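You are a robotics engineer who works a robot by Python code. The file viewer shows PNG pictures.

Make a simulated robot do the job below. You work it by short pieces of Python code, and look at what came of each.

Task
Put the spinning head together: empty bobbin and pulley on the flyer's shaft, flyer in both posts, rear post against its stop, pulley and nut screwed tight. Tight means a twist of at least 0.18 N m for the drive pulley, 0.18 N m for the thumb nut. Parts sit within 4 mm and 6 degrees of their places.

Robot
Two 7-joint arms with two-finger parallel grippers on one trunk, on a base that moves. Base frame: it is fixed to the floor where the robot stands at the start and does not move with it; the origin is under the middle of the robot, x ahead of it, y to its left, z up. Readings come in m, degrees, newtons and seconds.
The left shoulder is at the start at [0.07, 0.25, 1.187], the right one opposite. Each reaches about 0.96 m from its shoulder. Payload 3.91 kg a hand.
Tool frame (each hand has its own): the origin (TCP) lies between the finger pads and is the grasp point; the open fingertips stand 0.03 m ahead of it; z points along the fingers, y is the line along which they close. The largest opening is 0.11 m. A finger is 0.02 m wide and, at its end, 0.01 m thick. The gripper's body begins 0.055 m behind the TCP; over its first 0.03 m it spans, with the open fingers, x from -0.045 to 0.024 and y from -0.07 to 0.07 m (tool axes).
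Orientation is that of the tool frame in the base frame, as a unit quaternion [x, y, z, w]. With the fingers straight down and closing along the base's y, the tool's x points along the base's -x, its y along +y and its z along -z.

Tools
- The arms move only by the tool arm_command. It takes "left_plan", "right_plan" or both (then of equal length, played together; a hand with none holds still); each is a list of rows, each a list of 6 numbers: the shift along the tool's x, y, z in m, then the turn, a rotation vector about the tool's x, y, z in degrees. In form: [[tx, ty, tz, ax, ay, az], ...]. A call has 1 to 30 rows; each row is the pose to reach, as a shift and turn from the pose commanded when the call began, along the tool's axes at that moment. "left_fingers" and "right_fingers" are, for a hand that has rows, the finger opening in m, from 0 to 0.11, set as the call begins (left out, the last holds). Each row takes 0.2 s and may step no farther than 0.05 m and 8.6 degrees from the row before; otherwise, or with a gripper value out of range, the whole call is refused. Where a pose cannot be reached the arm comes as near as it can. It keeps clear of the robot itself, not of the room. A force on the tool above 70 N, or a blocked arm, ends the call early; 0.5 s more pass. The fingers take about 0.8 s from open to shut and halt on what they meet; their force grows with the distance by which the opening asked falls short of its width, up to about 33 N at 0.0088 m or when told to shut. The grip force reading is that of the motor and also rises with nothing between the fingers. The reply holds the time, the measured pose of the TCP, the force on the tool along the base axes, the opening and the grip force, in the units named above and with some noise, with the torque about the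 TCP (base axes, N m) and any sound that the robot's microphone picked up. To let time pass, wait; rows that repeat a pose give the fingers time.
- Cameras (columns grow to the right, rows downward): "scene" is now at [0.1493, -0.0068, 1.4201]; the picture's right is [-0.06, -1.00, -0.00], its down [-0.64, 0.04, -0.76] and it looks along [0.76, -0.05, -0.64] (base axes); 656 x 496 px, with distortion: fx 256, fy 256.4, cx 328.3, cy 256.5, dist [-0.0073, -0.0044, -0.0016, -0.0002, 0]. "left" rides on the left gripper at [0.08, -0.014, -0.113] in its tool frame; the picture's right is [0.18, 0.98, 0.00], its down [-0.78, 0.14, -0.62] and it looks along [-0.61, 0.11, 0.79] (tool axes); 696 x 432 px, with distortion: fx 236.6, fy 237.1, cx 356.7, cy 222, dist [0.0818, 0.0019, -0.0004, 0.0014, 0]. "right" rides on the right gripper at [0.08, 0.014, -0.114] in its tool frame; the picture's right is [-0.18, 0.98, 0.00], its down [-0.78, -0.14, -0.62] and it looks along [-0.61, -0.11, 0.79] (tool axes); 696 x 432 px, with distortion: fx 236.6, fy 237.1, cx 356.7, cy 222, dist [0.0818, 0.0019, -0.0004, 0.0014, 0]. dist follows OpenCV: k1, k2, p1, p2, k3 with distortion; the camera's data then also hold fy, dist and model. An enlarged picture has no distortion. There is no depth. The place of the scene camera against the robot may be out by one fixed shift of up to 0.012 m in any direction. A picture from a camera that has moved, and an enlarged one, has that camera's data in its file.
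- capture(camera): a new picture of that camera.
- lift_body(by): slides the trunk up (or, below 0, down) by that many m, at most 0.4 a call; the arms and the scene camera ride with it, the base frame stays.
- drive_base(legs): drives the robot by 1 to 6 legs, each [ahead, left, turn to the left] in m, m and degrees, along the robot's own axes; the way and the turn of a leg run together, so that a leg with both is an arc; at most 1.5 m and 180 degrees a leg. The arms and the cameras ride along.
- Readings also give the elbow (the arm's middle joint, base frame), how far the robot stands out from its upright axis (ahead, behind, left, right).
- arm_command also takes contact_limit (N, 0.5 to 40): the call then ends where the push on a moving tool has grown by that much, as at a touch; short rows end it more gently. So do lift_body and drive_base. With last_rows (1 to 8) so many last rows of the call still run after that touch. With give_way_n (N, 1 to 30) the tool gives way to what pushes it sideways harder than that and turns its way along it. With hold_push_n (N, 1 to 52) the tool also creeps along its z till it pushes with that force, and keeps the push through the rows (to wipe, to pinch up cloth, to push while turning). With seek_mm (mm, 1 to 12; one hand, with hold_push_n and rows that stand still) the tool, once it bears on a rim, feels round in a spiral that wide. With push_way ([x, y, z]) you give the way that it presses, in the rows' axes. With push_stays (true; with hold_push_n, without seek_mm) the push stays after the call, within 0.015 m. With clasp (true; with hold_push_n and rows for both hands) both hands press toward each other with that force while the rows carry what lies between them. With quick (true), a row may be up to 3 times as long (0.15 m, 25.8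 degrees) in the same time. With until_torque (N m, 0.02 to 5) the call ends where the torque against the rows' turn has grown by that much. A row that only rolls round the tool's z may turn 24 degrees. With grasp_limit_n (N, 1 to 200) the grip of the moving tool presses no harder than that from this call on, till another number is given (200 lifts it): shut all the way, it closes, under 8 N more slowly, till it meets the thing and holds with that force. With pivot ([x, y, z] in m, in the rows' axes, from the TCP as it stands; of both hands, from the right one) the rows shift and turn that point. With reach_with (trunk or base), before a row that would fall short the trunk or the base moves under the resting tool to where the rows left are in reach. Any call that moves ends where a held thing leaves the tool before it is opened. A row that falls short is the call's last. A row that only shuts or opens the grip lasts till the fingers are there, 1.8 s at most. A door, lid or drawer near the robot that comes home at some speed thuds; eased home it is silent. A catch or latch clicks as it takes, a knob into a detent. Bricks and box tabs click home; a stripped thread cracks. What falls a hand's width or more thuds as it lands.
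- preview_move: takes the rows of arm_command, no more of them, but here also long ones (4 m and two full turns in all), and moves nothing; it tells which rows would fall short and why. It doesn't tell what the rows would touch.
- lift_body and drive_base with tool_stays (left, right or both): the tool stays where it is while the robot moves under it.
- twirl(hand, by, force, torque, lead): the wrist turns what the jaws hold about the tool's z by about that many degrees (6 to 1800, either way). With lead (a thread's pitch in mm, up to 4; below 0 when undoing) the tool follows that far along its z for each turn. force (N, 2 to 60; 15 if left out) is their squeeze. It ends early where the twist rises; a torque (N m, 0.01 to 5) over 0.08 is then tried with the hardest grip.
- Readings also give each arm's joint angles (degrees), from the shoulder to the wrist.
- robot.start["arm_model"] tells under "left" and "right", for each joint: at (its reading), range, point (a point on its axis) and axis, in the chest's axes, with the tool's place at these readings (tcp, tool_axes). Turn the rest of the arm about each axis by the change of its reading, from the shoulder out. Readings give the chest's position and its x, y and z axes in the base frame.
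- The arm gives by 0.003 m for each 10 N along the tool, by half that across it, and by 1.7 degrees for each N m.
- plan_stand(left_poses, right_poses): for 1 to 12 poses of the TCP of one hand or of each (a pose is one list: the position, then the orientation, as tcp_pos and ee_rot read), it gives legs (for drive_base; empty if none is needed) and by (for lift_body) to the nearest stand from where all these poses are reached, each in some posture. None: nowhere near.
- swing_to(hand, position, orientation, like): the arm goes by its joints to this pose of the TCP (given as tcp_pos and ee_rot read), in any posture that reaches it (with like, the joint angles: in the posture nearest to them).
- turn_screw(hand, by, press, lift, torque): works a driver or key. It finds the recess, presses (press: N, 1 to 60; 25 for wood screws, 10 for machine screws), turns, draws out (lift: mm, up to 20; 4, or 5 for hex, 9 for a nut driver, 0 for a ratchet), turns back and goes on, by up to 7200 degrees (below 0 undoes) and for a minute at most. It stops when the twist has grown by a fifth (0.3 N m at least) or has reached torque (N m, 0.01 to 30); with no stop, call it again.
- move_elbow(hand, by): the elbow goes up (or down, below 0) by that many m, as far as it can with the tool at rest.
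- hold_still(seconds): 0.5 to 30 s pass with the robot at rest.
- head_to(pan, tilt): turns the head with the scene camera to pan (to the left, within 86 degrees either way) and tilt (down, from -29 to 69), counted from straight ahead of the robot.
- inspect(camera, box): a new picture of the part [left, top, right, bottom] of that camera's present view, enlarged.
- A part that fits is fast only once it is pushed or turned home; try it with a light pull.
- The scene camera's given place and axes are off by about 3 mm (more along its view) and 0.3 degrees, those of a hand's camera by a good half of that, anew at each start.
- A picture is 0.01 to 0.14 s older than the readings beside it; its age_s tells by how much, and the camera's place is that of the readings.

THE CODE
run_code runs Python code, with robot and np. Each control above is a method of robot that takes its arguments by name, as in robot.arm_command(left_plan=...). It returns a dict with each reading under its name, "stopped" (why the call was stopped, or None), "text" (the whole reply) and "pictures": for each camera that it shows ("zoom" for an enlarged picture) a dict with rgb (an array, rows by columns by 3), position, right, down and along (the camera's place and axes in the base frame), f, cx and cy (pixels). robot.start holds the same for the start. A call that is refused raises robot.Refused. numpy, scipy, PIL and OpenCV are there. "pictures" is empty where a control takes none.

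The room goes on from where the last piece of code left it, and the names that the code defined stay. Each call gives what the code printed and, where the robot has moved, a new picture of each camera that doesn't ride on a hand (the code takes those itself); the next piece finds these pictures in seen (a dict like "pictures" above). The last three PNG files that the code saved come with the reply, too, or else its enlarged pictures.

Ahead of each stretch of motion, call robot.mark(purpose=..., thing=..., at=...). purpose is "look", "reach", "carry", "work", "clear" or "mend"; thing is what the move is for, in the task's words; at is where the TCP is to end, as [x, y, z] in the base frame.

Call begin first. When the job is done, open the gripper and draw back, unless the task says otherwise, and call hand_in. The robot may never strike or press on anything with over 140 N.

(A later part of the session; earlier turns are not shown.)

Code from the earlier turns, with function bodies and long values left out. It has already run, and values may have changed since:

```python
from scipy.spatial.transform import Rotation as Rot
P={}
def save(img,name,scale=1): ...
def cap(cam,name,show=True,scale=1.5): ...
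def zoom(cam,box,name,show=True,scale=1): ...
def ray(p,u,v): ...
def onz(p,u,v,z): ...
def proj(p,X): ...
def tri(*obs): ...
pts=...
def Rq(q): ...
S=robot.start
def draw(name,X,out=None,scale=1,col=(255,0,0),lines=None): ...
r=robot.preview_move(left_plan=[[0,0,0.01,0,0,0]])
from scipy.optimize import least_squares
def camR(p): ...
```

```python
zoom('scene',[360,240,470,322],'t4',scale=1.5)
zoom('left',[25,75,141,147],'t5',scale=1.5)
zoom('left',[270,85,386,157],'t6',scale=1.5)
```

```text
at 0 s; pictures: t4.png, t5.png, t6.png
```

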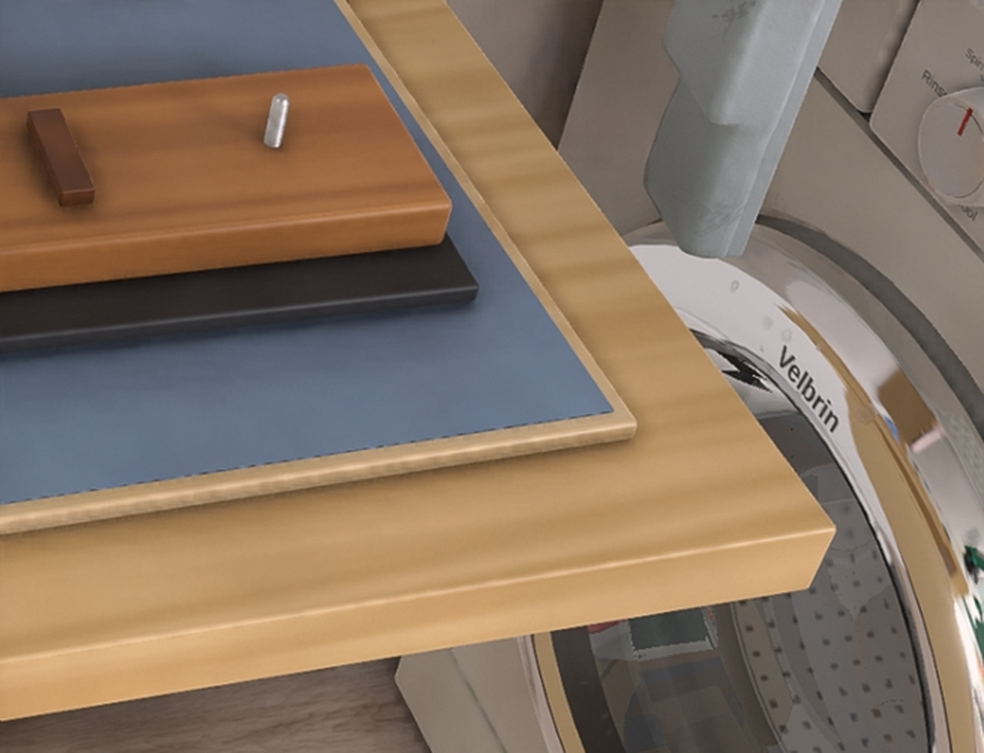

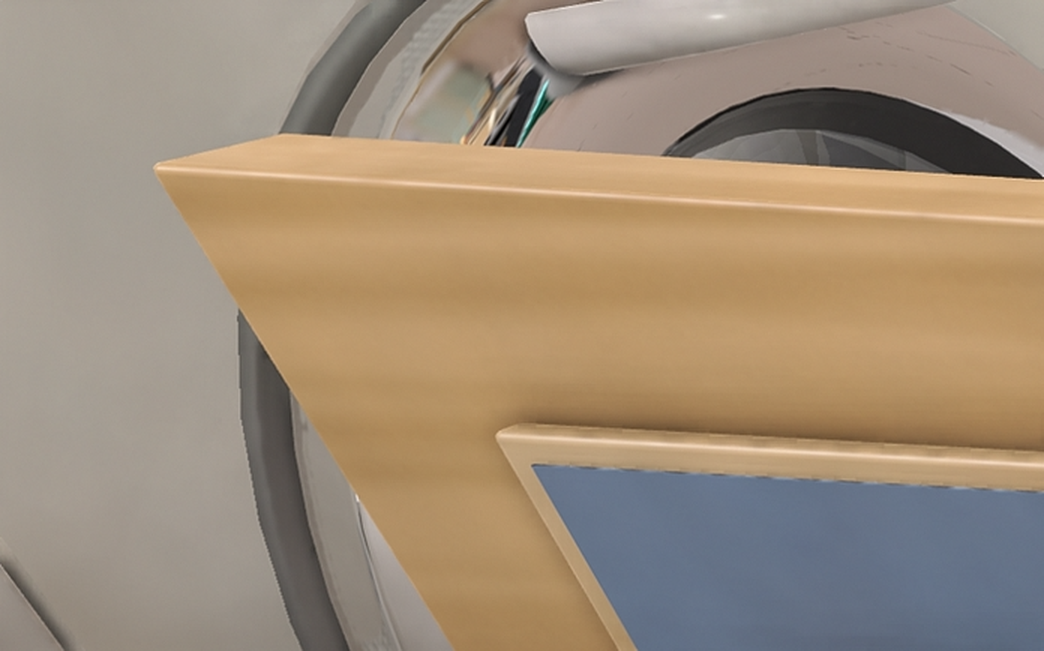

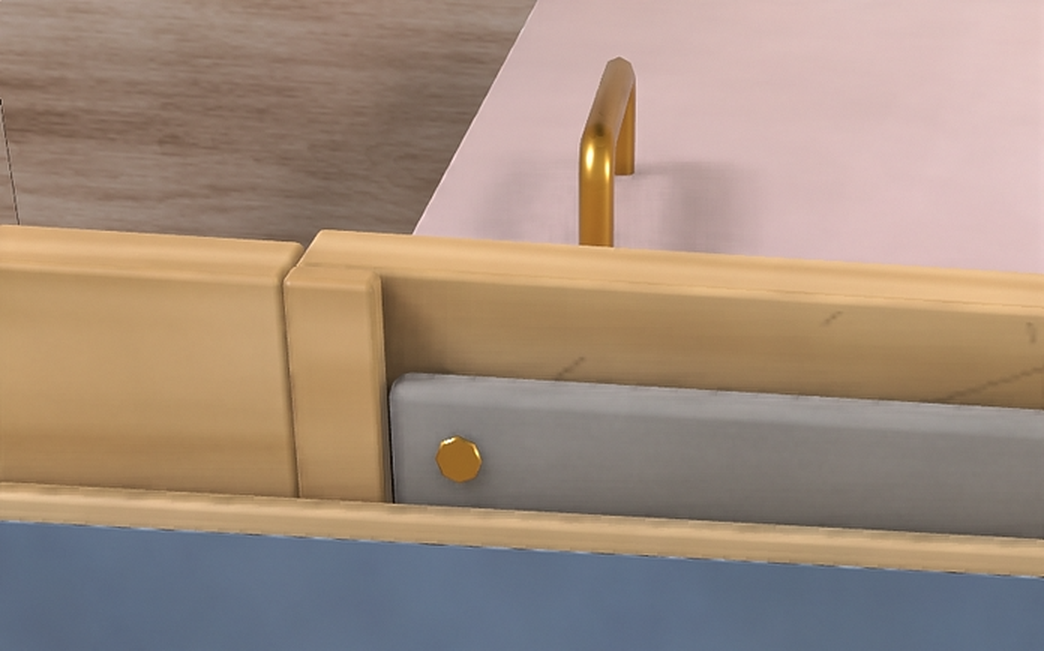

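```python
CAM={}
for k in P:
    pos=P[k]['position']
    CAM[k]='scene' if pos[2]>1.4 else ('left' if pos[1]>0 else 'right')
RAW={k:dict(P[k]) for k in P}
MT={'left':np.array([0.08,-0.014,-0.113]),'right':np.array([0.08,0.014,-0.114])}
MR={h:Rq(S[h+'_ee_rot']).T@camR(P[h+'0']) for h in MT}
def handpose(h,p):
    R=camR(p)@MR[h].T; return p['position']-R@MT[h],R
COR={c:np.zeros(6) for c in ['scene','left','right']}
def corr(p,c6):
    q=dict(p); R=camR(p); q['position']=p['position']+R@c6[:3]; R2=R@Rot.from_rotvec(c6[3:]).as_matrix()
    q['right'],q['down'],q['along']=R2.T; return q
def sc(n,u,v,s): return (n,(u+.5)/s-.5,(v+.5)/s-.5)
W=dict(pts); W.pop('matcorner');W.pop('stopcornerR')
W['matL']=[sc('t1',125,334,1.5),sc('t2',424,352,1.5)]
W['matR']=[sc('t4',614,411,1.5),sc('t5',531,464,1.5),('rz2',76,167)]
W['tabR']=[sc('t4',835,527,1.5),sc('t5',155,166,1.5),sc('rf',509,347,2)]
W['brass']=[sc('t3',155,351,1.5),sc('t6',459,460,1.5),('rz1',148.5,28)]
W['matFL']=[('sz1',141,43),('rz1',639,376)]
HP={h:handpose(h,RAW[h+'0']) for h in MT}
# tool-fixed observations: (key, handpose, obs)
TO=[]
for i,(a,b,c,d) in enumerate(zip([(141,570),(421,604),(1034,679),(1262,706)],[(86,730),(322,703),(959,629),(1251,596)],[(638,215),(516,218),(214,225),(88,228)],[(915,237),(806,240),(538,249),(427,252)])):
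    TO+= [(('s',i),HP['left'],sc('lf',*a,2)),(('s',i),HP['right'],sc('rf',*b,2)),(('s',i),HP['left'],sc('sfL',*c,1.5)),(('s',i),HP['right'],sc('sfR',*d,1.5))]
for key,uv in [((1,-1),(371,203)),((-1,-1),(375,309)),((1,1),(1020,313)),((-1,1),(980,401))]: TO.append((('f',)+key,HP['left'],sc('lf',*uv,2)))
for key,uv in [((1,-1),(364,317)),((-1,-1),(406,404)),((1,1),(1027,208)),((-1,1),(1024,314))]: TO.append((('f',)+key,HP['right'],sc('rf',*uv,2)))
for key,uv in [((1,1),(255,645)),((-1,1),(285,597)),((1,-1),(796,627))]: TO.append((('f',)+key,HP['left'],sc('sfL',*uv,1.5)))
for key,uv in [((1,1),(190,592)),((1,-1),(678,571)),((-1,-1),(624,512))]: TO.append((('f',)+key,HP['right'],sc('sfR',*uv,1.5)))
def BA(verbose=True):
    names=list(W)
    x0=np.concatenate([np.zeros(18),[0.024,0.045,0.025,-0.065, 0.01,0.055,0.03]]+[tri(*W[k])[0] for k in names])
    def res(x):
        C={c:x[6*i:6*i+6] for i,c in enumerate(['scene','left','right'])}; g=x[18:25]; out=[]
        cache={}
        def pc(n):
            if n not in cache: cache[n]=corr(RAW[n],C[CAM[n]])
            return cache[n]
        def e(o,X,s):
            p=pc(o[0]); d=np.linalg.norm(X-p['position']); sig=np.hypot(0.0012,s/d)
            return (proj(p,X)-o[1:3])/p['f']/sig*(((X-p['position'])@p['along'])/d)
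        for j,k in enumerate(names):
            for o in W[k]: out+=list(e(o,x[25+3*j:28+3*j],0.0002))
        for key,(t,R),o in TO:
            if key[0]=='s': X=[g[0],[-g[1],-g[2],g[2],g[1]][key[1]],g[3]]; s=0.0002
            else: X=[key[1]*g[4],key[2]*g[5],g[6]]; s=0.0004
            out+=list(e(o,t+R@np.array(X),s))
        out+=list(C['scene']/np.array([.008]*3+[.005]*3))
        for h in MT: out+=list(C[h]/np.array([.002]*3+[.003]*3))
        out+=list((g[4:]-[0.01,0.055,0.03])/0.0005)
        return np.array(out)
    s=least_squares(res,x0,x_scale=0.001); x=s.x
    for i,c in enumerate(['scene','left','right']): COR[c]=x[6*i:6*i+6]
    for k in RAW: P[k]=corr(RAW[k],COR[CAM[k]])
    cov=np.linalg.inv(s.jac.T@s.jac); sd=np.sqrt(np.diag(cov))
    if verbose:
        print('rms',np.sqrt(np.mean(s.fun**2)),np.abs(s.fun).max())
        for i,c in enumerate(COR): print(c,COR[c][:3]*1000,np.degrees(COR[c][3:]),sd[6*i:6*i+3]*1000,np.degrees(sd[6*i+3:6*i+6]))
        print(x[18:25])
        for j,k in enumerate(names): print(k,tri(*W[k]),sd[25+3*j:28+3*j])
BA()
```

```text
rms 0.4581631076028147 1.786725902382144
scene [ 6.3025  3.182  11.9686] [0.132  0.2825 0.0529] [0.7163 0.9213 0.5302] [0.1276 0.0871 0.0424]
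left [ 0.6783 -0.9747 -0.2396] [-0.0221 -0.0526 -0.1319] [0.2192 0.4433 0.5992] [0.1141 0.09   0.0713]
right [ 1.6218 -2.6264  3.5735] [ 0.0847  0.1319 -0.1293] [0.2214 0.4425 0.5958] [0.1161 0.0941 0.0691]
[ 0.0235  0.0458  0.0251 -0.0637  0.0097  0.0556  0.0297]
nut (array([0.6274, 0.2258, 0.8946]), [0.0003, 0.0002, 0.0001]) [0.0015 0.0012 0.0022]
pulley (array([0.7842, 0.134 , 0.8989]), [0.0002, 0.0001, 0.0002]) [0.0023 0.0011 0.0024]
tip (array([0.7922, 0.3349, 0.8927]), [0.0003, 0.0002, 0.0002]) [0.0029 0.0022 0.0029]
studtop (array([ 0.7392, -0.2438,  0.9346]), [0.0, 0.0]) [0.0028 0.0019 0.0029]
orifice (array([0.5988, 0.305 , 0.8947]), [0.0001, 0.0001]) [0.0023 0.0021 0.0038]
matL (array([0.5466, 0.3819, 0.8844]), [0.0001, 0.0001]) [0.0019 0.0026 0.0036]
matR (array([ 0.6369, -0.333 ,  0.8848]), [0.0004, 0.0003, 0.0001]) [0.0016 0.0012 0.0022]
tabR (array([ 0.5927, -0.3878,  0.8757]), [0.0002, 0.0001, 0.0001]) [0.0016 0.0015 0.0024]
brass (array([0.5717, 0.0621, 0.8761]), [0.0003, 0.0004, 0.0004]) [0.0011 0.0007 0.0019]
matFL (array([0.8588, 0.4221, 0.8853]), [0.0001, 0.0001]) [0.004  0.0035 0.0034]
at 0 s; pictures: none, as the robot has not moved
```

```python
def _store(cam,name,p):
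    RAW[name]=dict(p); CAM[name]=cam; P[name]=corr(p,COR[cam]); return P[name]
def cap(cam,name,show=True,scale=1.5):
    p=_store(cam,name,robot.capture(camera=cam)['pictures'][cam])
    if show: save(p['rgb'],name,scale)
    return p
def zoom(cam,box,name,show=True,scale=1.5):
    p=_store(cam,name,robot.inspect(camera=cam,box=[int(round(b)) for b in box])['pictures']['zoom'])
    if show: save(p['rgb'],name,scale)
    return p
SZ={'scene':(656,496),'left':(696,432),'right':(696,432)}
def zoomat(cam,X,name,k=6,show=True,scale=1.5):
    p=cap(cam,'_tmp'+cam,show=False); u,v=proj(p,X); w,h=SZ[cam]; a,b=w/k/2,h/k/2
    u=np.clip(u,a,w-a); v=np.clip(v,b,h-b)
    return zoom(cam,[u-a,v-b,u+a,v+b],name,show,scale)
ZM=0.8848
zoom('scene',[318,215,378,260],'post',scale=1.5)
zoom('scene',[345,200,405,245],'bob',scale=1.5)
zoom('scene',[160,252,240,312],'fly',scale=1.5)
```

```text
at 0 s; pictures: post.png, bob.png, fly.png
```

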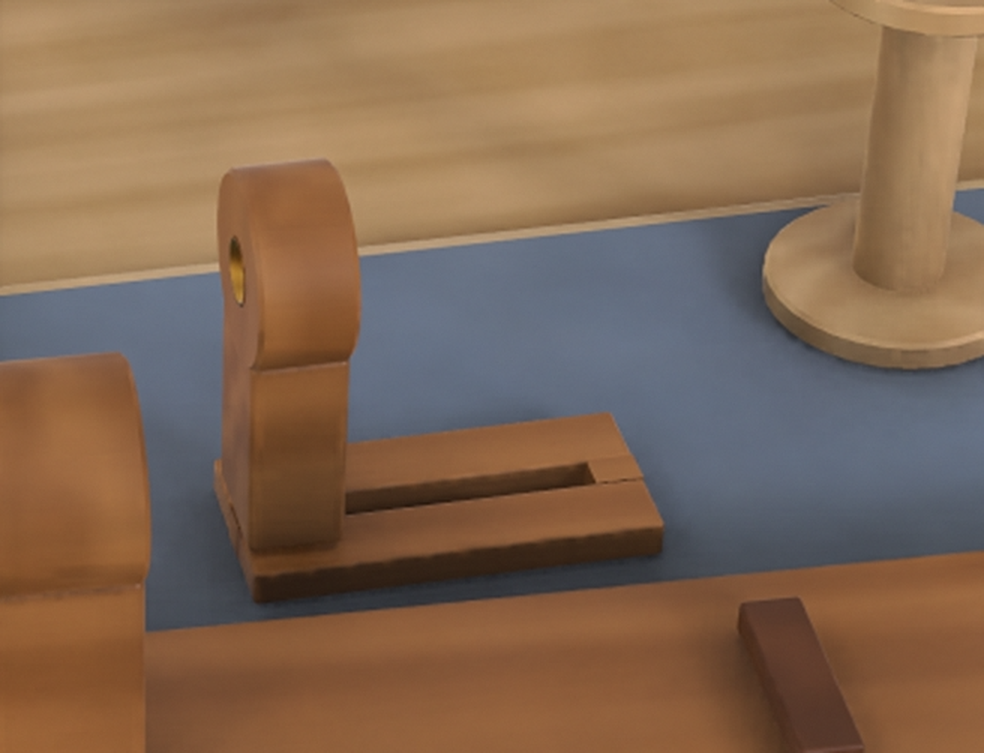

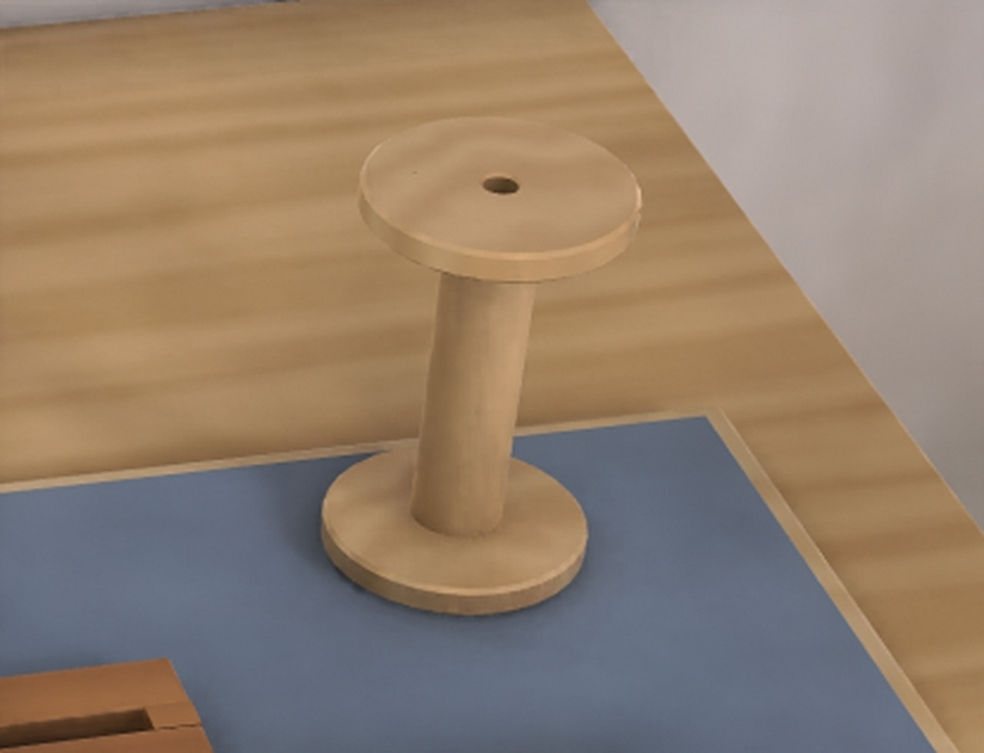

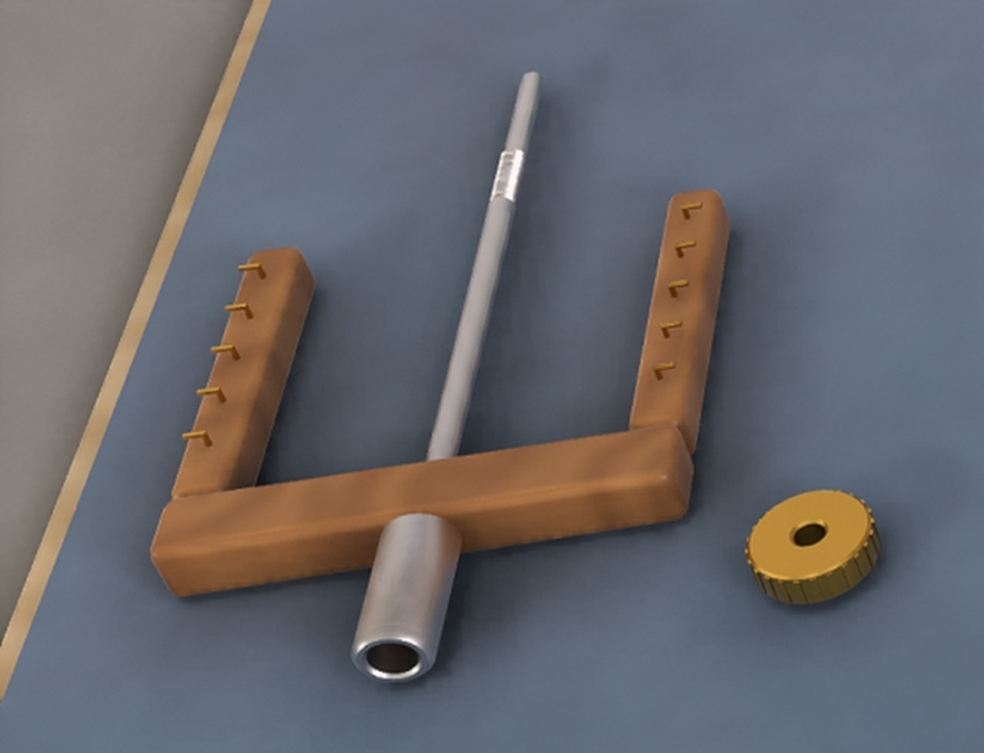

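```python
def Z(n,u,v,z,s=1.5): return onz(*sc(n,u,v,s),z)
def unit(v): v=np.array(v,float); return v/np.linalg.norm(v)
O=tri(*W['orifice'])[0]; T=tri(*W['tip'])[0]
fa=unit([*(T-O)[:2],0]); fb=np.array([-fa[1],fa[0],0]); print('len',np.linalg.norm(T-O),'yaw',np.degrees(np.arctan2(fa[1],fa[0])))
def fl(X): return np.round([(X-O)@fa*1000,(X-O)@fb*1000,(X[2]-ZM)*1000],1)
for nm,u,v,z in [('bar near bottom L',180,597,0),('bar near bottom R',686,516,0),('bar top near L',152,551,.02),('bar top near R',685,474,.02),('bar top far L',168,502,.02),('bar top far R',676,426,.02),
  ('armL end top o',251,253,.017),('armL end top i',297,248,.017),('armR end top i',672,195,.017),('armR end top o',718,190,.017),
  ('thread a',503,200,.010),('thread b',513,152,.010),('thr w',496,175,.009),('thr w',520,178,.009),('orif L',351,657,.01),('orif R',435,660,.01),('sh',450,370,.009),('sh',479,373,.009),('tipw',513,110,.009),('tipw',533,113,.009),
  ('nut',745,545,.01),('nut',876,521,.01)]:
    print(nm,fl(Z('fly',u,v,ZM+z)))
print('post')
for nm,u,v,z in [('near bot L',255,603,0),('near bot R',662,553,0),('near top L',252,575,.008),('near top R',663,525,.008),('far top R',611,412,.008),('far top L',215,461,.008),('slot far R',588,462,.008),('slot near R',597,484,.008),('slot L',346,516,.008),('col near L',250,553,.008),('col near R',343,543,.008)]:
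    print(nm,Z('post',u,v,ZM+z))
print('bob',Z('bob',456,516,ZM+.006),Z('bob',322,520,ZM+.006),Z('bob',588,525,ZM+.006), [Z('bob',501,184,ZM+z) for z in (0.08,0.085,0.09)])
print('base',onz('sz2',70,422,ZM),onz('sz2',597,364,ZM),onz('sz2',84,386,ZM+.005),onz('sz2',579,332,ZM+.005),onz('sz2',483,276,ZM+.025),onz('sz2',582,309,ZM+.025),onz('sz2',535,231,ZM+.025))
print('stud base',tri(('sz2',482,275),('lz3',283,272)))
print('stop',tri(*pts['stopcornerR']),tri(*pts['matcorner']))
print('front bearing outer',tri(('sz3',439,209),('lz2',204,295)))
```

```text
len 0.1957175956791058 yaw 8.81125130908636
bar near bottom L [37.  52.6  0. ]
bar near bottom R [ 37.5 -52.1   0. ]
bar top near L [32.  49.9 20. ]
bar top near R [ 30.3 -58.   20. ]
bar top far L [46.1 49.8 20. ]
bar top far R [ 45.7 -54.5  20. ]
armL end top o [129.4  50.7  17. ]
armL end top i [128.9  40.4  17. ]
armR end top i [129. -44.  17.]
armR end top o [128.5 -54.6  17. ]
thread a [144.6  -1.2  10. ]
thread b [162.7  -0.9  10. ]
thr w [155.8   2.4   9. ]
thr w [153.4  -3.6   9. ]
orif L [ 1.8  8.3 10. ]
orif R [-2.9 -9.  10. ]
sh [87.2  2.4  9. ]
sh [84.7 -4.3  9. ]
tipw [180.9   2.    9. ]
tipw [178.6  -3.1   9. ]
nut [ 16.  -69.2  10. ]
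nut [ 16.9 -96.5  10. ]
post
near bot L [ 0.8055 -0.0764  0.8848]
near bot R [ 0.8162 -0.16    0.8848]
near top L [ 0.8045 -0.0756  0.8928]
near top R [ 0.8151 -0.1594  0.8928]
far top R [ 0.8539 -0.1547  0.8928]
far top L [ 0.8424 -0.0712  0.8928]
slot far R [ 0.837  -0.1474  0.8928]
slot near R [ 0.8295 -0.1481  0.8928]
slot L [ 0.8223 -0.0961  0.8928]
col near L [ 0.8115 -0.0758  0.8928]
col near R [ 0.8135 -0.0946  0.8928]
bob [ 0.904  -0.2257  0.8908] [ 0.9044 -0.1961  0.8908] [ 0.8987 -0.2537  0.8908] [array([ 0.9185, -0.2296,  0.9648]), array([ 0.9099, -0.2272,  0.9698]), array([ 0.9014, -0.2248,  0.9748])]
base [0.6625 0.0062 0.8848] [ 0.6892 -0.3057  0.8848] [ 0.6857 -0.0023  0.8898] [ 0.7122 -0.3011  0.8898] [ 0.7447 -0.2475  0.9098] [ 0.7106 -0.2982  0.9098] [ 0.7867 -0.2921  0.9098]
stud base (array([ 0.742 , -0.2458,  0.9132]), [0.0003, 0.0003])
stop (array([ 0.7144, -0.1778,  0.9192]), [0.0007, 0.0004, 0.0004]) (array([ 0.6856, -0.3025,  0.8938]), [0.0008, 0.001, 0.0002])
front bearing outer (array([ 0.7172, -0.0125,  0.9847]), [0.0001, 0.0001])
at 0 s; pictures: none, as the robot has not moved
```

```python
AM=robot.start['arm_model']
def fk(h,q,chest,CA=np.eye(3)):
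    m=AM[h]; R=np.eye(3); t=np.zeros(3); pts=[]; axs=[]
    for i in range(7):
        a=unit(m['axis'][i]); p=np.array(m['point'][i])
        pts.append(R@p+t); axs.append(R@a)
        Ri=Rot.from_rotvec(a*np.radians(q[i]-m['at'][i])).as_matrix()
        t=R@(p-Ri@p)+t; R=R@Ri
    tcp=R@np.array(m['tcp'])+t; Rt=R@np.array(m['tool_axes']).T
    return chest+CA@tcp,CA@Rt,chest+np.array(pts)@CA.T,np.array(axs)@CA.T
def ik(h,pos,R,q0,chest,it=200,center=0.02):
    q=np.array(q0,float); rg=np.array(AM[h]['range']); mid=rg.mean(1); hw=(rg[:,1]-rg[:,0])/2
    for k in range(it):
        t,Rt,pts,axs=fk(h,q,chest)
        e=np.r_[pos-t,0.3*Rot.from_matrix(R@Rt.T).as_rotvec()]
        J=np.vstack([np.cross(axs,t-pts).T,0.3*axs.T])
        Ji=J.T@np.linalg.inv(J@J.T+1e-4*np.eye(6))
        g=-((q-mid)/hw)**5*center*(k<it-20)
        dq=Ji@e+(np.eye(7)-Ji@J)@g*5
        dq*=min(1,0.15/max(1e-9,np.abs(dq).max()))
        q=np.clip(q+np.degrees(dq),rg[:,0],rg[:,1])
    return q,np.linalg.norm(e),pts[3]
def frame(z,x):
    z=unit(z); x=np.array(x,float); x=unit(x-z*(x@z)); return np.stack([x,np.cross(z,x),z],1)
def dirv(deg): return np.array([np.cos(np.radians(deg)),np.sin(np.radians(deg)),0])
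DN=np.array([0,0,-1.]); UP=-DN
ba=dirv(-85.1)
print('full bobbin',onz('sz3',317,223,ZM+.006),onz('sz3',304,93,ZM+.089))
for dx,dz in [(0.15,0),(0.15,0.08)]:
    chest=np.array([dx,0,1.1865+dz]); print(dx,dz)
    A=np.array([0.60,0.22,1.07])
    Ls=[('grasp',O+0.068*fa+[0,0,0.022],frame(DN,-fa)),('asm',A,frame(DN,-ba)),('ins0',[0.727,-0.125,1.007],frame(DN,-ba)),('ins1',[0.723,-0.08,1.007],frame(DN,-ba))]
    Rs=[('bob',[0.903,-0.225,0.99],frame(DN,dirv(180))),('bob0',A+ba*0.25+[0,0,-.022],frame(-ba,dirv(180))),('bob1',A+ba*0.09+[0,0,-.022],frame(-ba,dirv(180))),
        ('pul',[0.784,0.134,0.916],frame(DN,dirv(265))),('pul1',A+ba*0.11+[0,0,-.022],frame(-ba,dirv(180))),
        ('post',[0.826,-0.095,0.975],frame(DN-0.4*ba,ba)),('post1',[0.738,-0.2,1.0],frame(DN-0.4*ba,ba)),('nut',[0.627,0.226,0.916],frame(DN,dirv(240))),('stud',[0.742,-0.245,0.96],frame(DN,dirv(200)))]
    for h,L in [('left',Ls),('right',Rs)]:
        q=S[h+'_joint angles']
        for n,p,R in L:
            q,e,el=ik(h,np.array(p),R,q,chest); print('  ',h,n,np.round(q),round(e,4),el)
qq=lambda L:[list(map(float,list(p)+list(Rot.from_matrix(R).as_quat()))) for n,p,R in L]
print(robot.plan_stand(left_poses=qq(Ls),right_poses=qq(Rs)))
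```

```text
full bobbin [0.8328 0.0557 0.8908] [0.8365 0.0554 0.9738]
0.15 0
   left grasp [  82.   61.  -93.  112.  -97.   82. -119.] 0.0 [0.4243 0.5914 1.1581]
   left asm [  82.   52.  -69.  125.  -85.  105. -172.] 0.1064 [0.4754 0.5545 1.1613]
   left ins0 [  91.   -0.  -90.   75.  -89.   90. -172.] 0.0917 [0.6154 0.2283 1.1962]
   left ins1 [  91.    6.  -90.   82.  -89.   90. -172.] 0.0884 [0.6153 0.2745 1.1967]
   right bob [  92.   26.  -96.   60.  -85.   87. -147.] 0.0 [ 0.5824 -0.4095  1.2007]
   right bob0 [  22.   21.  -22.  115.  -75.   66. -141.] 0.0 [ 0.3759 -0.3867  0.8469]
   right bob1 [  37.   17.  -50.  111.  -84.   42. -135.] 0.0 [ 0.4596 -0.3486  0.8855]
   right pul [  86.   -6.  -97.   59.  -90.   82. -172.] 0.1469 [ 0.6105 -0.1894  1.1571]
   right pul1 [  35.   18.  -47.  112.  -82.   44. -136.] 0.0 [ 0.4495 -0.3589  0.8812]
   right post [  75.   28.  -71.   78.  -89.   84. -172.] 0.2909 [ 0.5675 -0.4199  1.1007]
   right post1 [  66.   45.  -58.   99.  -89.   91. -172.] 0.2767 [ 0.4892 -0.5208  1.0785]
   right nut [  87.  -13.  -99.   75.  -90.   81. -151.] 0.0 [ 0.5999 -0.1386  1.1657]
   right stud [  91.   47.  -98.  100.  -90.   83. -147.] 0.0 [ 0.5048 -0.5264  1.1922]
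0.15 0.08
   left grasp [  72.   59.  -92.  109. -105.   76. -120.] 0.0 [0.4275 0.5837 1.1985]
   left asm [  94.   54.  -96.  126.  -90.   87. -172.] 0.1123 [0.4647 0.5641 1.2817]
   left ins0 [  88.   -1.  -98.   74.  -90.   82. -172.] 0.0929 [0.6149 0.2241 1.2502]
   left ins1 [  89.    6.  -99.   82.  -90.   81. -172.] 0.0891 [0.6156 0.2696 1.2559]
   right bob [  85.   26.  -95.   58.  -90.   81. -148.] 0.0 [ 0.5835 -0.4042  1.2352]
   right bob0 [  14.   18.  -20.  110.  -76.   70. -152.] 0.0 [ 0.3305 -0.3646  0.9013]
   right bob1 [  26.   13.  -45.  105.  -83.   48. -148.] 0.0 [ 0.4005 -0.3255  0.9202]
   right pul [  81.   -8. -103.   54.  -91.   75. -172.] 0.157 [ 0.6036 -0.1757  1.2003]
   right pul1 [  24.   14.  -42.  106.  -82.   51. -149.] 0.0 [ 0.3902 -0.3329  0.9166]
   right post [  72.   28.  -77.   76.  -90.   76. -172.] 0.3081 [ 0.5618 -0.4189  1.1587]
   right post1 [  66.   47.  -70.   98.  -89.   79. -172.] 0.2954 [ 0.48   -0.5296  1.1582]
   right nut [  79.  -14. -102.   71.  -97.   77. -153.] 0.0 [ 0.5909 -0.1332  1.1891]
   right stud [  83.   45.  -98.   97.  -96.   78. -147.] 0.0 [ 0.508  -0.5205  1.231 ]
{'stopped': None, 'text': 'legs: [[0.225, 0.0, 0.0]]\nby: 0.0', 'legs': [[0.225, 0.0, 0.0]], 'by': 0.0, 'pictures': {}}
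at 0 s; pictures: scene
```

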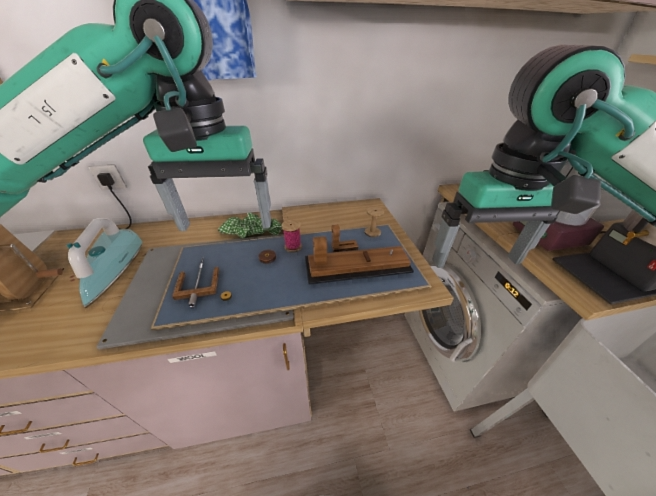

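```python
def tilt(a,deg):  # fingers point down and along a; camera on top
    z=DN*np.cos(np.radians(deg))+a*np.sin(np.radians(deg)); return frame(z,a+UP*0.5 if deg>1 else a)
for dx,dz in [(0.15,0),(0.18,0.0)]:
    chest=np.array([dx,0,1.1865+dz]); print(dx,dz)
    A=np.array([0.60,0.20,1.09])
    Ls=[('mid',[0.55,0.25,1.1],frame(DN,dirv(270))),('grasp',O+0.06*fa+[0,0,0.022],tilt(fa,35)),('asm',A,tilt(ba,35)),('ins0',[0.727,-0.115,1.007],tilt(ba,35)),('ins1',[0.723,-0.07,1.007],tilt(ba,35))]
    Rs=[('bob',[0.903,-0.225,0.99],frame(DN,dirv(180))),('bob0',A+ba*0.26+[0,0,-.022],frame(-ba,dirv(180))),('bob1',A+ba*0.10+[0,0,-.022],frame(-ba,dirv(180))),
        ('pul',[0.784,0.134,0.916],frame(DN,dirv(125))),('pul1',A+ba*0.12+[0,0,-.022],frame(-ba,dirv(180))),
        ('post',[0.826,-0.10,0.975],tilt(-ba,35)),('post1',[0.738,-0.2,1.0],tilt(-ba,35)),('nut',[0.627,0.226,0.916],frame(DN,dirv(220))),('stud',[0.742,-0.245,0.96],frame(DN,dirv(200)))]
    for h,L in [('left',Ls),('right',Rs)]:
        q=S[h+'_joint angles']
        for n,p,R in L:
            q,e,el=ik(h,np.array(p),R,q,chest,center=0.002); print('  ',h,n,np.round(q),round(e,4),el)
print(robot.plan_stand(left_poses=qq(Ls[1:]),right_poses=qq(Rs))['text'])
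print('counter edge',onz('s0',300,325,0.875),onz('s0',0,368,0.86),'cabinet foot',onz('s0',311,420,0.0),onz('s0',172,449,0.0),'leg',onz('s0',474,435,0))
zoomat('left',O+0.155*fa,'thr',k=14)
```

```text
0.15 0
   left mid [101.  61. -84. 132. -75.  98. -18.] 0.0 [0.4204 0.5921 1.2312]
   left grasp [  72.   69.  -91.  131. -142.   73.   81.] 0.0 [0.372  0.6159 1.1358]
   left asm [ 90.  68. -80. 126. -68.  67. -28.] 0.0 [0.3866 0.6129 1.191 ]
   left ins0 [ 85.  17. -88.  92. -87.  57. -12.] 0.0 [0.6035 0.346  1.157 ]
   left ins1 [ 84.  23. -87.  97. -87.  58. -14.] 0.0 [0.5903 0.3878 1.152 ]
   right bob [  87.   26.  -85.   60.  -94.   92. -147.] 0.0 [ 0.5821 -0.4099  1.1704]
   right bob0 [  34.   41.  -37.  117.  -54.   49. -150.] 0.0 [ 0.4014 -0.5016  0.9378]
   right bob1 [  42.   23.  -53.  114.  -77.   37. -135.] 0.0 [ 0.4757 -0.3936  0.919 ]
   right pul [ 81.  -6. -88.  59. -99.  88. -61.] 0.0 [ 0.6069 -0.1909  1.125 ]
   right pul1 [  44.   27.  -54.  115.  -71.   36. -138.] 0.0 [ 0.475  -0.4192  0.9337]
   right post [ 77.  33. -77.  78. -74.  72. -55.] 0.0 [ 0.5544 -0.4496  1.1131]
   right post1 [ 76.  52. -76.  98. -70.  73. -54.] 0.0 [ 0.4702 -0.5531  1.1295]
   right nut [  85.  -13.  -97.   75.  -93.   83. -131.] 0.0 [ 0.5995 -0.1404  1.1532]
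   right stud [  91.   47.  -97.  100.  -90.   83. -147.] 0.0 [ 0.5048 -0.5264  1.1919]
0.18 0.0
   left mid [102.  63. -83. 137. -73.  98. -15.] 0.0 [0.4392 0.5986 1.231 ]
   left grasp [  71.   71.  -92.  136. -144.   74.   83.] 0.0 [0.3855 0.6228 1.1375]
   left asm [ 90.  70. -79. 131. -68.  66. -26.] 0.0 [0.3989 0.6208 1.1907]
   left ins0 [ 85.  18. -88.  98. -91.  56.  -7.] 0.0 [0.6314 0.3539 1.1559]
   left ins1 [ 84.  24. -87. 102. -90.  57.  -8.] 0.0 [0.6171 0.3961 1.1512]
   right bob [  87.   31.  -85.   69.  -94.   92. -142.] 0.0 [ 0.5992 -0.4366  1.1693]
   right bob0 [  32.   44.  -39.  122.  -54.   46. -150.] 0.0 [ 0.4164 -0.5177  0.9439]
   right bob1 [  43.   26.  -57.  119.  -79.   33. -131.] 0.0 [ 0.5047 -0.4101  0.9276]
   right pul [ 80.  -3. -89.  67. -99.  88. -55.] 0.0 [ 0.6385 -0.2063  1.1223]
   right pul1 [  45.   31.  -59.  120.  -72.   30. -135.] 0.0 [ 0.5055 -0.4378  0.9478]
   right post [ 78.  36. -80.  85. -73.  69. -52.] 0.0 [ 0.5731 -0.4702  1.121 ]
   right post1 [ 77.  55. -78. 104. -70.  70. -51.] 0.0 [ 0.4832 -0.5678  1.1373]
   right nut [  86.  -13.  -98.   80.  -93.   82. -126.] 0.0 [ 0.63   -0.141   1.1566]
   right stud [  92.   49.  -98.  106.  -91.   83. -144.] 0.0 [ 0.5216 -0.5394  1.1945]
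legs: [[0.225, 0.075, 0.0]]
by: 0.0
counter edge [0.5346 0.0293 0.875 ] [0.469  0.6998 0.86  ] cabinet foot [0.5998 0.0376 0.    ] [0.5207 0.6703 0.    ] leg [ 0.4808 -0.7274  0.    ]
at 0 s; pictures: scene, thr.png
```

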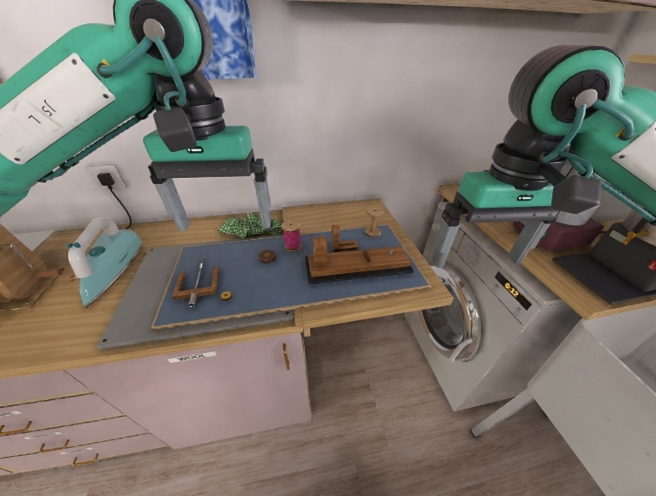

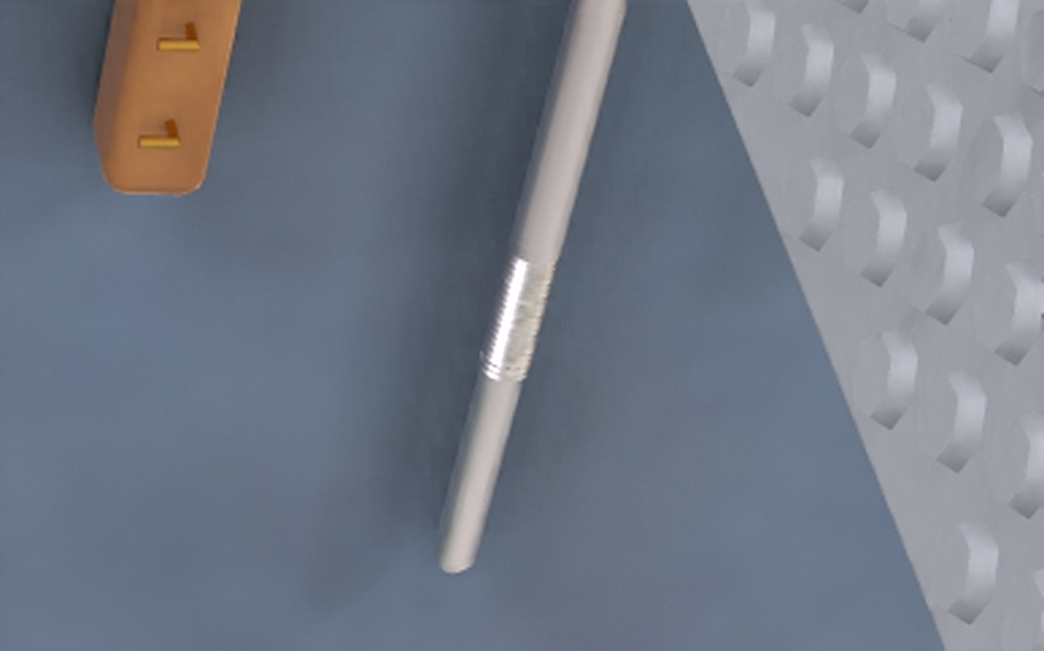

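```python
for x in Rs: print('R',x[0],robot.plan_stand(right_poses=qq([x]))['text'].replace('\n',' '))
for x in Ls[1:]+[('stud',[0.742,-0.245,0.96],frame(DN,dirv(200)))]: print('L',x[0],robot.plan_stand(left_poses=qq([x]))['text'].replace('\n',' '))
```

```text
R bob legs: [[0.225, 0.0, 0.0]] by: 0.0
R bob0 legs: [] by: 0.0
R bob1 legs: [] by: 0.0
R pul legs: [[0.15, 0.15, 0.0]] by: 0.0
R pul1 legs: [] by: 0.0
R post legs: [[0.15, 0.0, 0.0]] by: 0.0
R post1 legs: [[0.075, 0.0, 0.0]] by: 0.0
R nut legs: [[0.15, 0.075, 0.0]] by: 0.0
R stud legs: [[0.075, 0.0, 0.0]] by: 0.0
L grasp legs: [] by: 0.0
L asm legs: [] by: 0.0
L ins0 legs: [[0.075, -0.075, 0.0]] by: 0.0
L ins1 legs: [[0.075, 0.0, 0.0]] by: 0.0
L stud legs: [[0.225, -0.075, 0.0]] by: 0.0
at 0 s; pictures: scene
```

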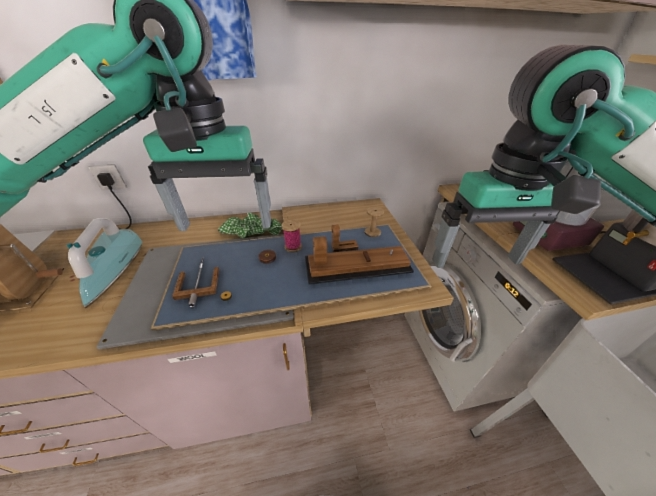

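```python
def rel(base,pose):
    p0,R0=base; p,R=pose
    return [float(v) for v in np.r_[R0.T@(np.array(p)-p0),np.degrees(Rot.from_matrix(R0.T@R).as_rotvec())]]
sh=np.array([0.18,0.03,0])
for h,L in [('left',Ls),('right',Rs[:7]),('right',Rs[7:])]:
    rows=[rel(HP[h],(np.array(p)-sh,R)) for n,p,R in L]
    try: print(h,robot.preview_move(**{h+'_plan':rows})['text'])
    except Exception as e: print(h,e)
```

```text
left left hand would fall short: row 2, 3 (row 2: joint 3, 7 at its end (1 is at the shoulder); short by 0.063 m and 74.0 degrees; another posture of the arm reaches the last pose; with reach_with the robot looks for a place from which the rows are in reach)
right every row is in reach
right right hand would fall short: row 1, 2 (row 1: the arm would meet the other arm; short by 0.188 m and 14.0 degrees; another posture of the arm reaches the last pose; with reach_with the robot looks for a place from which the rows are in reach)
at 0 s; pictures: scene
```

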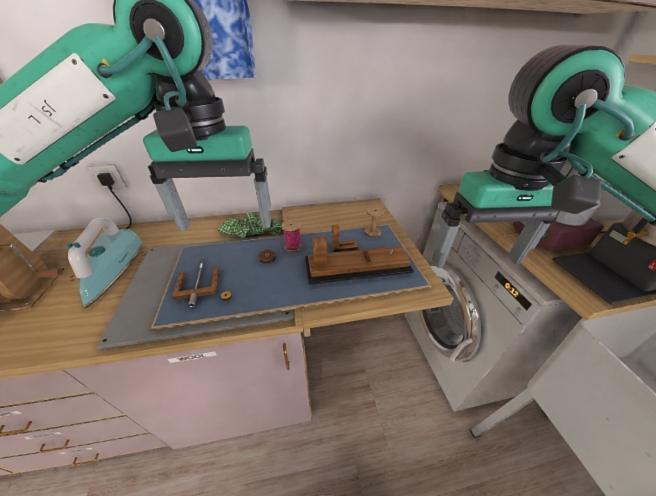

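```python
def unwrap(rows):
    out=[];prev=np.zeros(3)
    for r_ in rows:
        v=np.array(r_[3:]); a=np.linalg.norm(v)
        if a>1e-6:
            c=[v/a*(a+360*k) for k in (-2,-1,0,1)]; v=min(c,key=lambda w:np.linalg.norm(w-prev))
        prev=v; out.append(list(r_[:3])+[float(x) for x in v])
    return out
rows=unwrap([rel(HP['left'],(np.array(p)-sh,R)) for n,p,R in Ls])
print(robot.preview_move(left_plan=rows)['text'])
from scipy.spatial.transform import Slerp
from scipy.ndimage import gaussian_filter1d
def path(start,wps,vmax=0.04,wmax=7.0,smooth=0.07):
    ps=[np.array(start[0],float)]+[np.array(w[0],float) for w in wps]; Rs_=[start[1]]+[w[1] for w in wps]
    seg=[max(np.linalg.norm(ps[i+1]-ps[i])/vmax,np.degrees(Rot.from_matrix(Rs_[i].T@Rs_[i+1]).magnitude())/wmax,1e-3) for i in range(len(wps))]
    t=np.r_[0,np.cumsum(seg)]; n=t[-1]; t/=n; u=np.linspace(0,1,401)
    X=np.stack([np.interp(u,t,[p[i] for p in ps]) for i in range(3)],1)
    Q=Slerp(t,Rot.from_matrix(np.array(Rs_)))(u).as_quat()
    for i in range(1,len(Q)):
        if Q[i]@Q[i-1]<0: Q[i]*=-1
    Y=np.hstack([X,Q])
    if len(wps)>1 and smooth>0:
        E=np.vstack([2*Y[0]-Y[:0:-1],Y,2*Y[-1]-Y[-2::-1]]); Y=gaussian_filter1d(E,smooth*400,axis=0)[400:801]
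    def f(s):
        y=np.array([np.interp(s,u,Y[:,i]) for i in range(7)]); return y[:3],Rq(y[3:])
    return f,n
LAST={'r':S}; LOG=[]
def meas(h):
    return handpose(h,robot.capture(camera=h)['pictures'][h])
def show(r,hands=('left','right')):
    LAST['r']=r
    print('t',r.get('time'),'stopped:',r['stopped'],'chest',r.get('chest position'))
    for h in hands:
        m=meas(h); LOG.append((h,m,np.array(r[h+'_tcp_pos']),Rq(r[h+'_ee_rot'])))
        print(' ',h,'pos',m[0],'rd',r[h+'_tcp_pos'],'F',r[h+'_wrist_force'],'T',r[h+'_torque'],'gap',r[h+'_finger_gap'],r[h+'_gripper_force'],'q',r[h+'_joint angles'],'el',r[h+'_elbow'])
        if h in CMD: print('     err mm',np.round((m[0]-CMD[h][0])*1000,2),'deg',np.round(np.degrees(Rot.from_matrix(m[1]@CMD[h][1].T).as_rotvec()),2))
    ex={k:v for k,v in r.items() if k not in S}
    if ex: print('  extra',ex)
CMD={}
def mkrows(plans,n=None,vmax=0.04,wmax=7.0,smooth=0.07,ease=0.5):
    F={h:path(CMD[h],w,vmax,wmax,smooth) for h,w in plans.items()}
    N=n or int(np.ceil(max(v[1] for v in F.values())))+1
    w=np.ones(N)
    if N>2: w[0]=w[-1]=ease
    s=np.cumsum(w)/w.sum()
    return {h:[F[h][0](x) for x in s] for h in plans}
def move(left=None,right=None,lf=None,rf=None,n=None,vmax=0.04,wmax=7.0,smooth=0.07,hold=0,preview=False,quiet=False,**kw):
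    plans={h:w for h,w in (('left',left),('right',right)) if w is not None}
    poses=mkrows(plans,n,vmax,wmax,smooth)
    for h in poses: poses[h]+= [poses[h][-1]]*hold
    N=len(next(iter(poses.values())))
    args={h+'_plan':unwrap([rel(CMD[h],p) for p in poses[h]]) for h in poses}
    if preview:
        for h in poses:
            a=np.diff(np.vstack([np.zeros(6),args[h+'_plan']]),axis=0); print(h,'rows',N,'max step',np.linalg.norm(a[:,:3],axis=1).max().round(4),np.linalg.norm(a[:,3:],axis=1).max().round(2))
        print(robot.preview_move(**args)['text']); return poses
    if lf is not None: args['left_fingers']=lf
    if rf is not None: args['right_fingers']=rf
    r=robot.arm_command(**args,**kw)
    for h in poses: CMD[h]=poses[h][-1]
    show(r,tuple(poses) if not quiet else ())
    if r['stopped'] or 'hold_push_n' in kw or 'give_way_n' in kw:
        for h in poses: CMD[h]=meas(h)
    return r
```

```text
every row is in reach
at 0 s; pictures: scene
```

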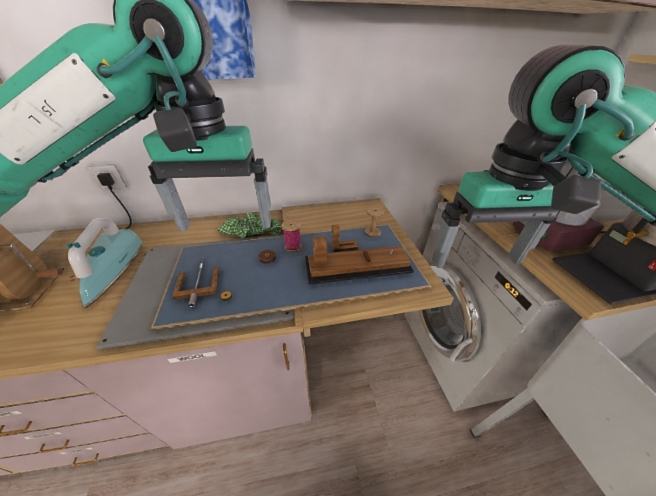

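```python
zoomat('scene',[0.72,-0.03,0.955],'fp0',k=10,show=False)
zoomat('scene',[0.74,-0.21,0.92],'st0',k=10,show=False)
zoomat('left',[0.72,-0.03,0.97],'fp0l',k=10,show=False)
robot.mark(purpose='reach',thing='flyer and empty bobbin',at=[0.668,0.146,1.23])
r=robot.drive_base(legs=[[0.18,0.03,0]]); show(r); print(r['text'])
cap('scene','s1',show=False);cap('left','l1');cap('right','r1')
```

```text
t 2.3 stopped: None chest [0.1854, 0.0288, 1.187]
  left pos [0.6662 0.1422 1.2306] rd [0.6685, 0.1438, 1.2304] F [-0.1, -0.2, -0.8] T [0.02, -0.01, -0.01] gap 0.1103 0.1 q [100.2, 31.3, -65.6, 106.7, -71.7, 115.2, -98.5] el [0.5949, 0.472, 1.2576]
  right pos [ 0.6108 -0.23    1.1875] rd [0.609, -0.2299, 1.186] F [-0.9, 0.0, -0.6] T [-0.01, 0.02, 0.02] gap 0.1101 0.1 q [94.4, 55.4, -61.1, 123.0, -68.8, 115.2, -107.0] el [0.4916, -0.5395, 1.2166]
time: 2.3
left_tcp_pos: [0.6685, 0.1438, 1.2304]
left_ee_rot: [0.001, 1.0, 0.0, -0.001]
left_wrist_force: [-0.1, -0.2, -0.8]
left_torque: [0.02, -0.01, -0.01]
left_finger_gap: 0.1103
left_gripper_force: 0.1
left_joint angles: [100.2, 31.3, -65.6, 106.7, -71.7, 115.2, -98.5]
left_elbow: [0.5949, 0.472, 1.2576]
right_tcp_pos: [0.609, -0.2299, 1.186]
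right_ee_rot: [0.002, 1.0, 0.001, -0.001]
right_wrist_force: [-0.9, 0.0, -0.6]
right_torque: [-0.01, 0.02, 0.02]
right_finger_gap: 0.1101
right_gripper_force: 0.1
right_joint angles: [94.4, 55.4, -61.1, 123.0, -68.8, 115.2, -107.0]
right_elbow: [0.4916, -0.5395, 1.2166]
trunk travel left (down, up): [-0.622, 0.318]
robot x, y, heading: [0.1812, 0.0275, -0.3]
stands out: [0.532, 0.29, 0.521, 0.65]
chest position: [0.1854, 0.0288, 1.187]
chest axes: [[1.0, -0.003, -0.0034], [0.003, 1.0, 0.0006], [0.0034, -0.0006, 1.0]]
head pan, tilt: [-3.7, 39.9]
at 2 s; pictures: scene, l1.png, r1.png
```

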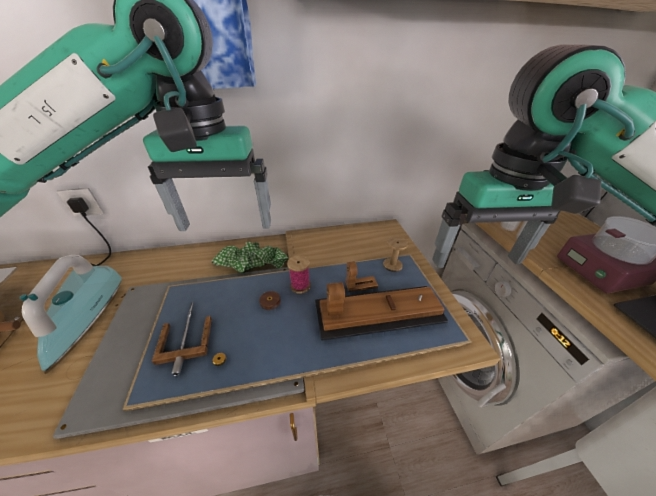

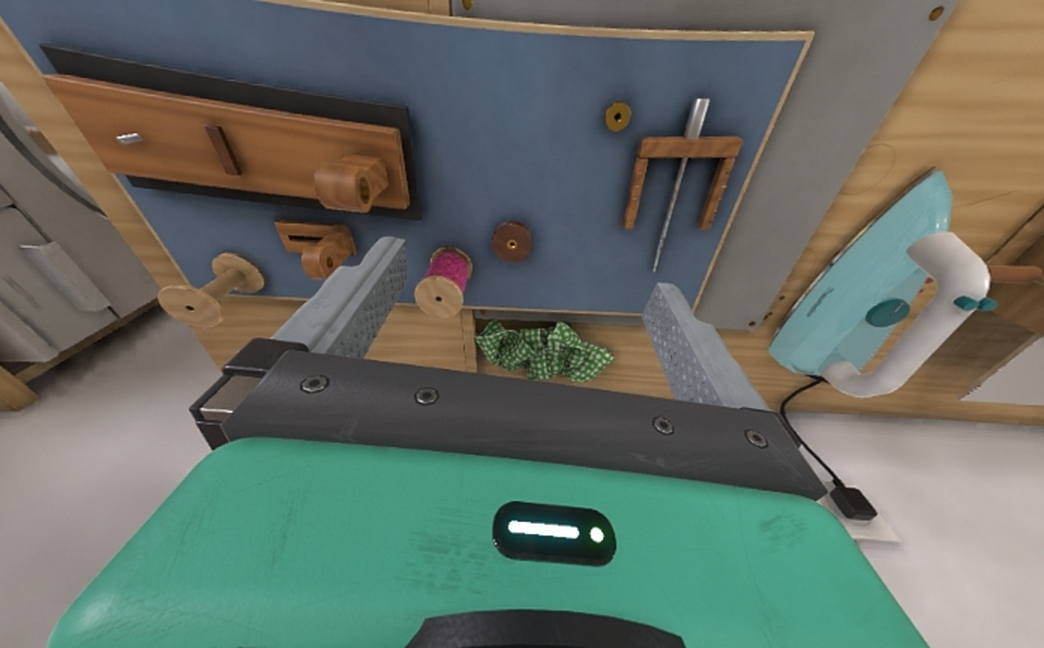

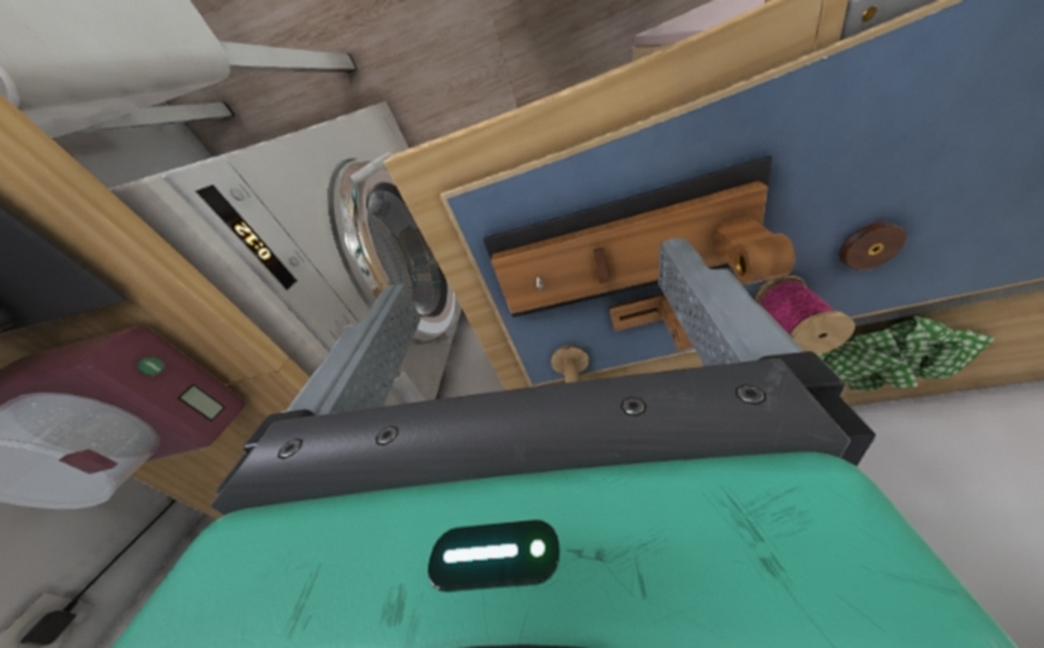

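```python
zoomat('left',O+0.085*fa-0.02*fb,'a1',k=3.3,scale=2)
zoomat('left',[0.75,-0.05,0.95],'a2',k=4,scale=2)
zoomat('left',[0.81,-0.22,0.92],'a3',k=2.8,scale=2)
```

```text
at 2 s; pictures: a1.png, a2.png, a3.png
```

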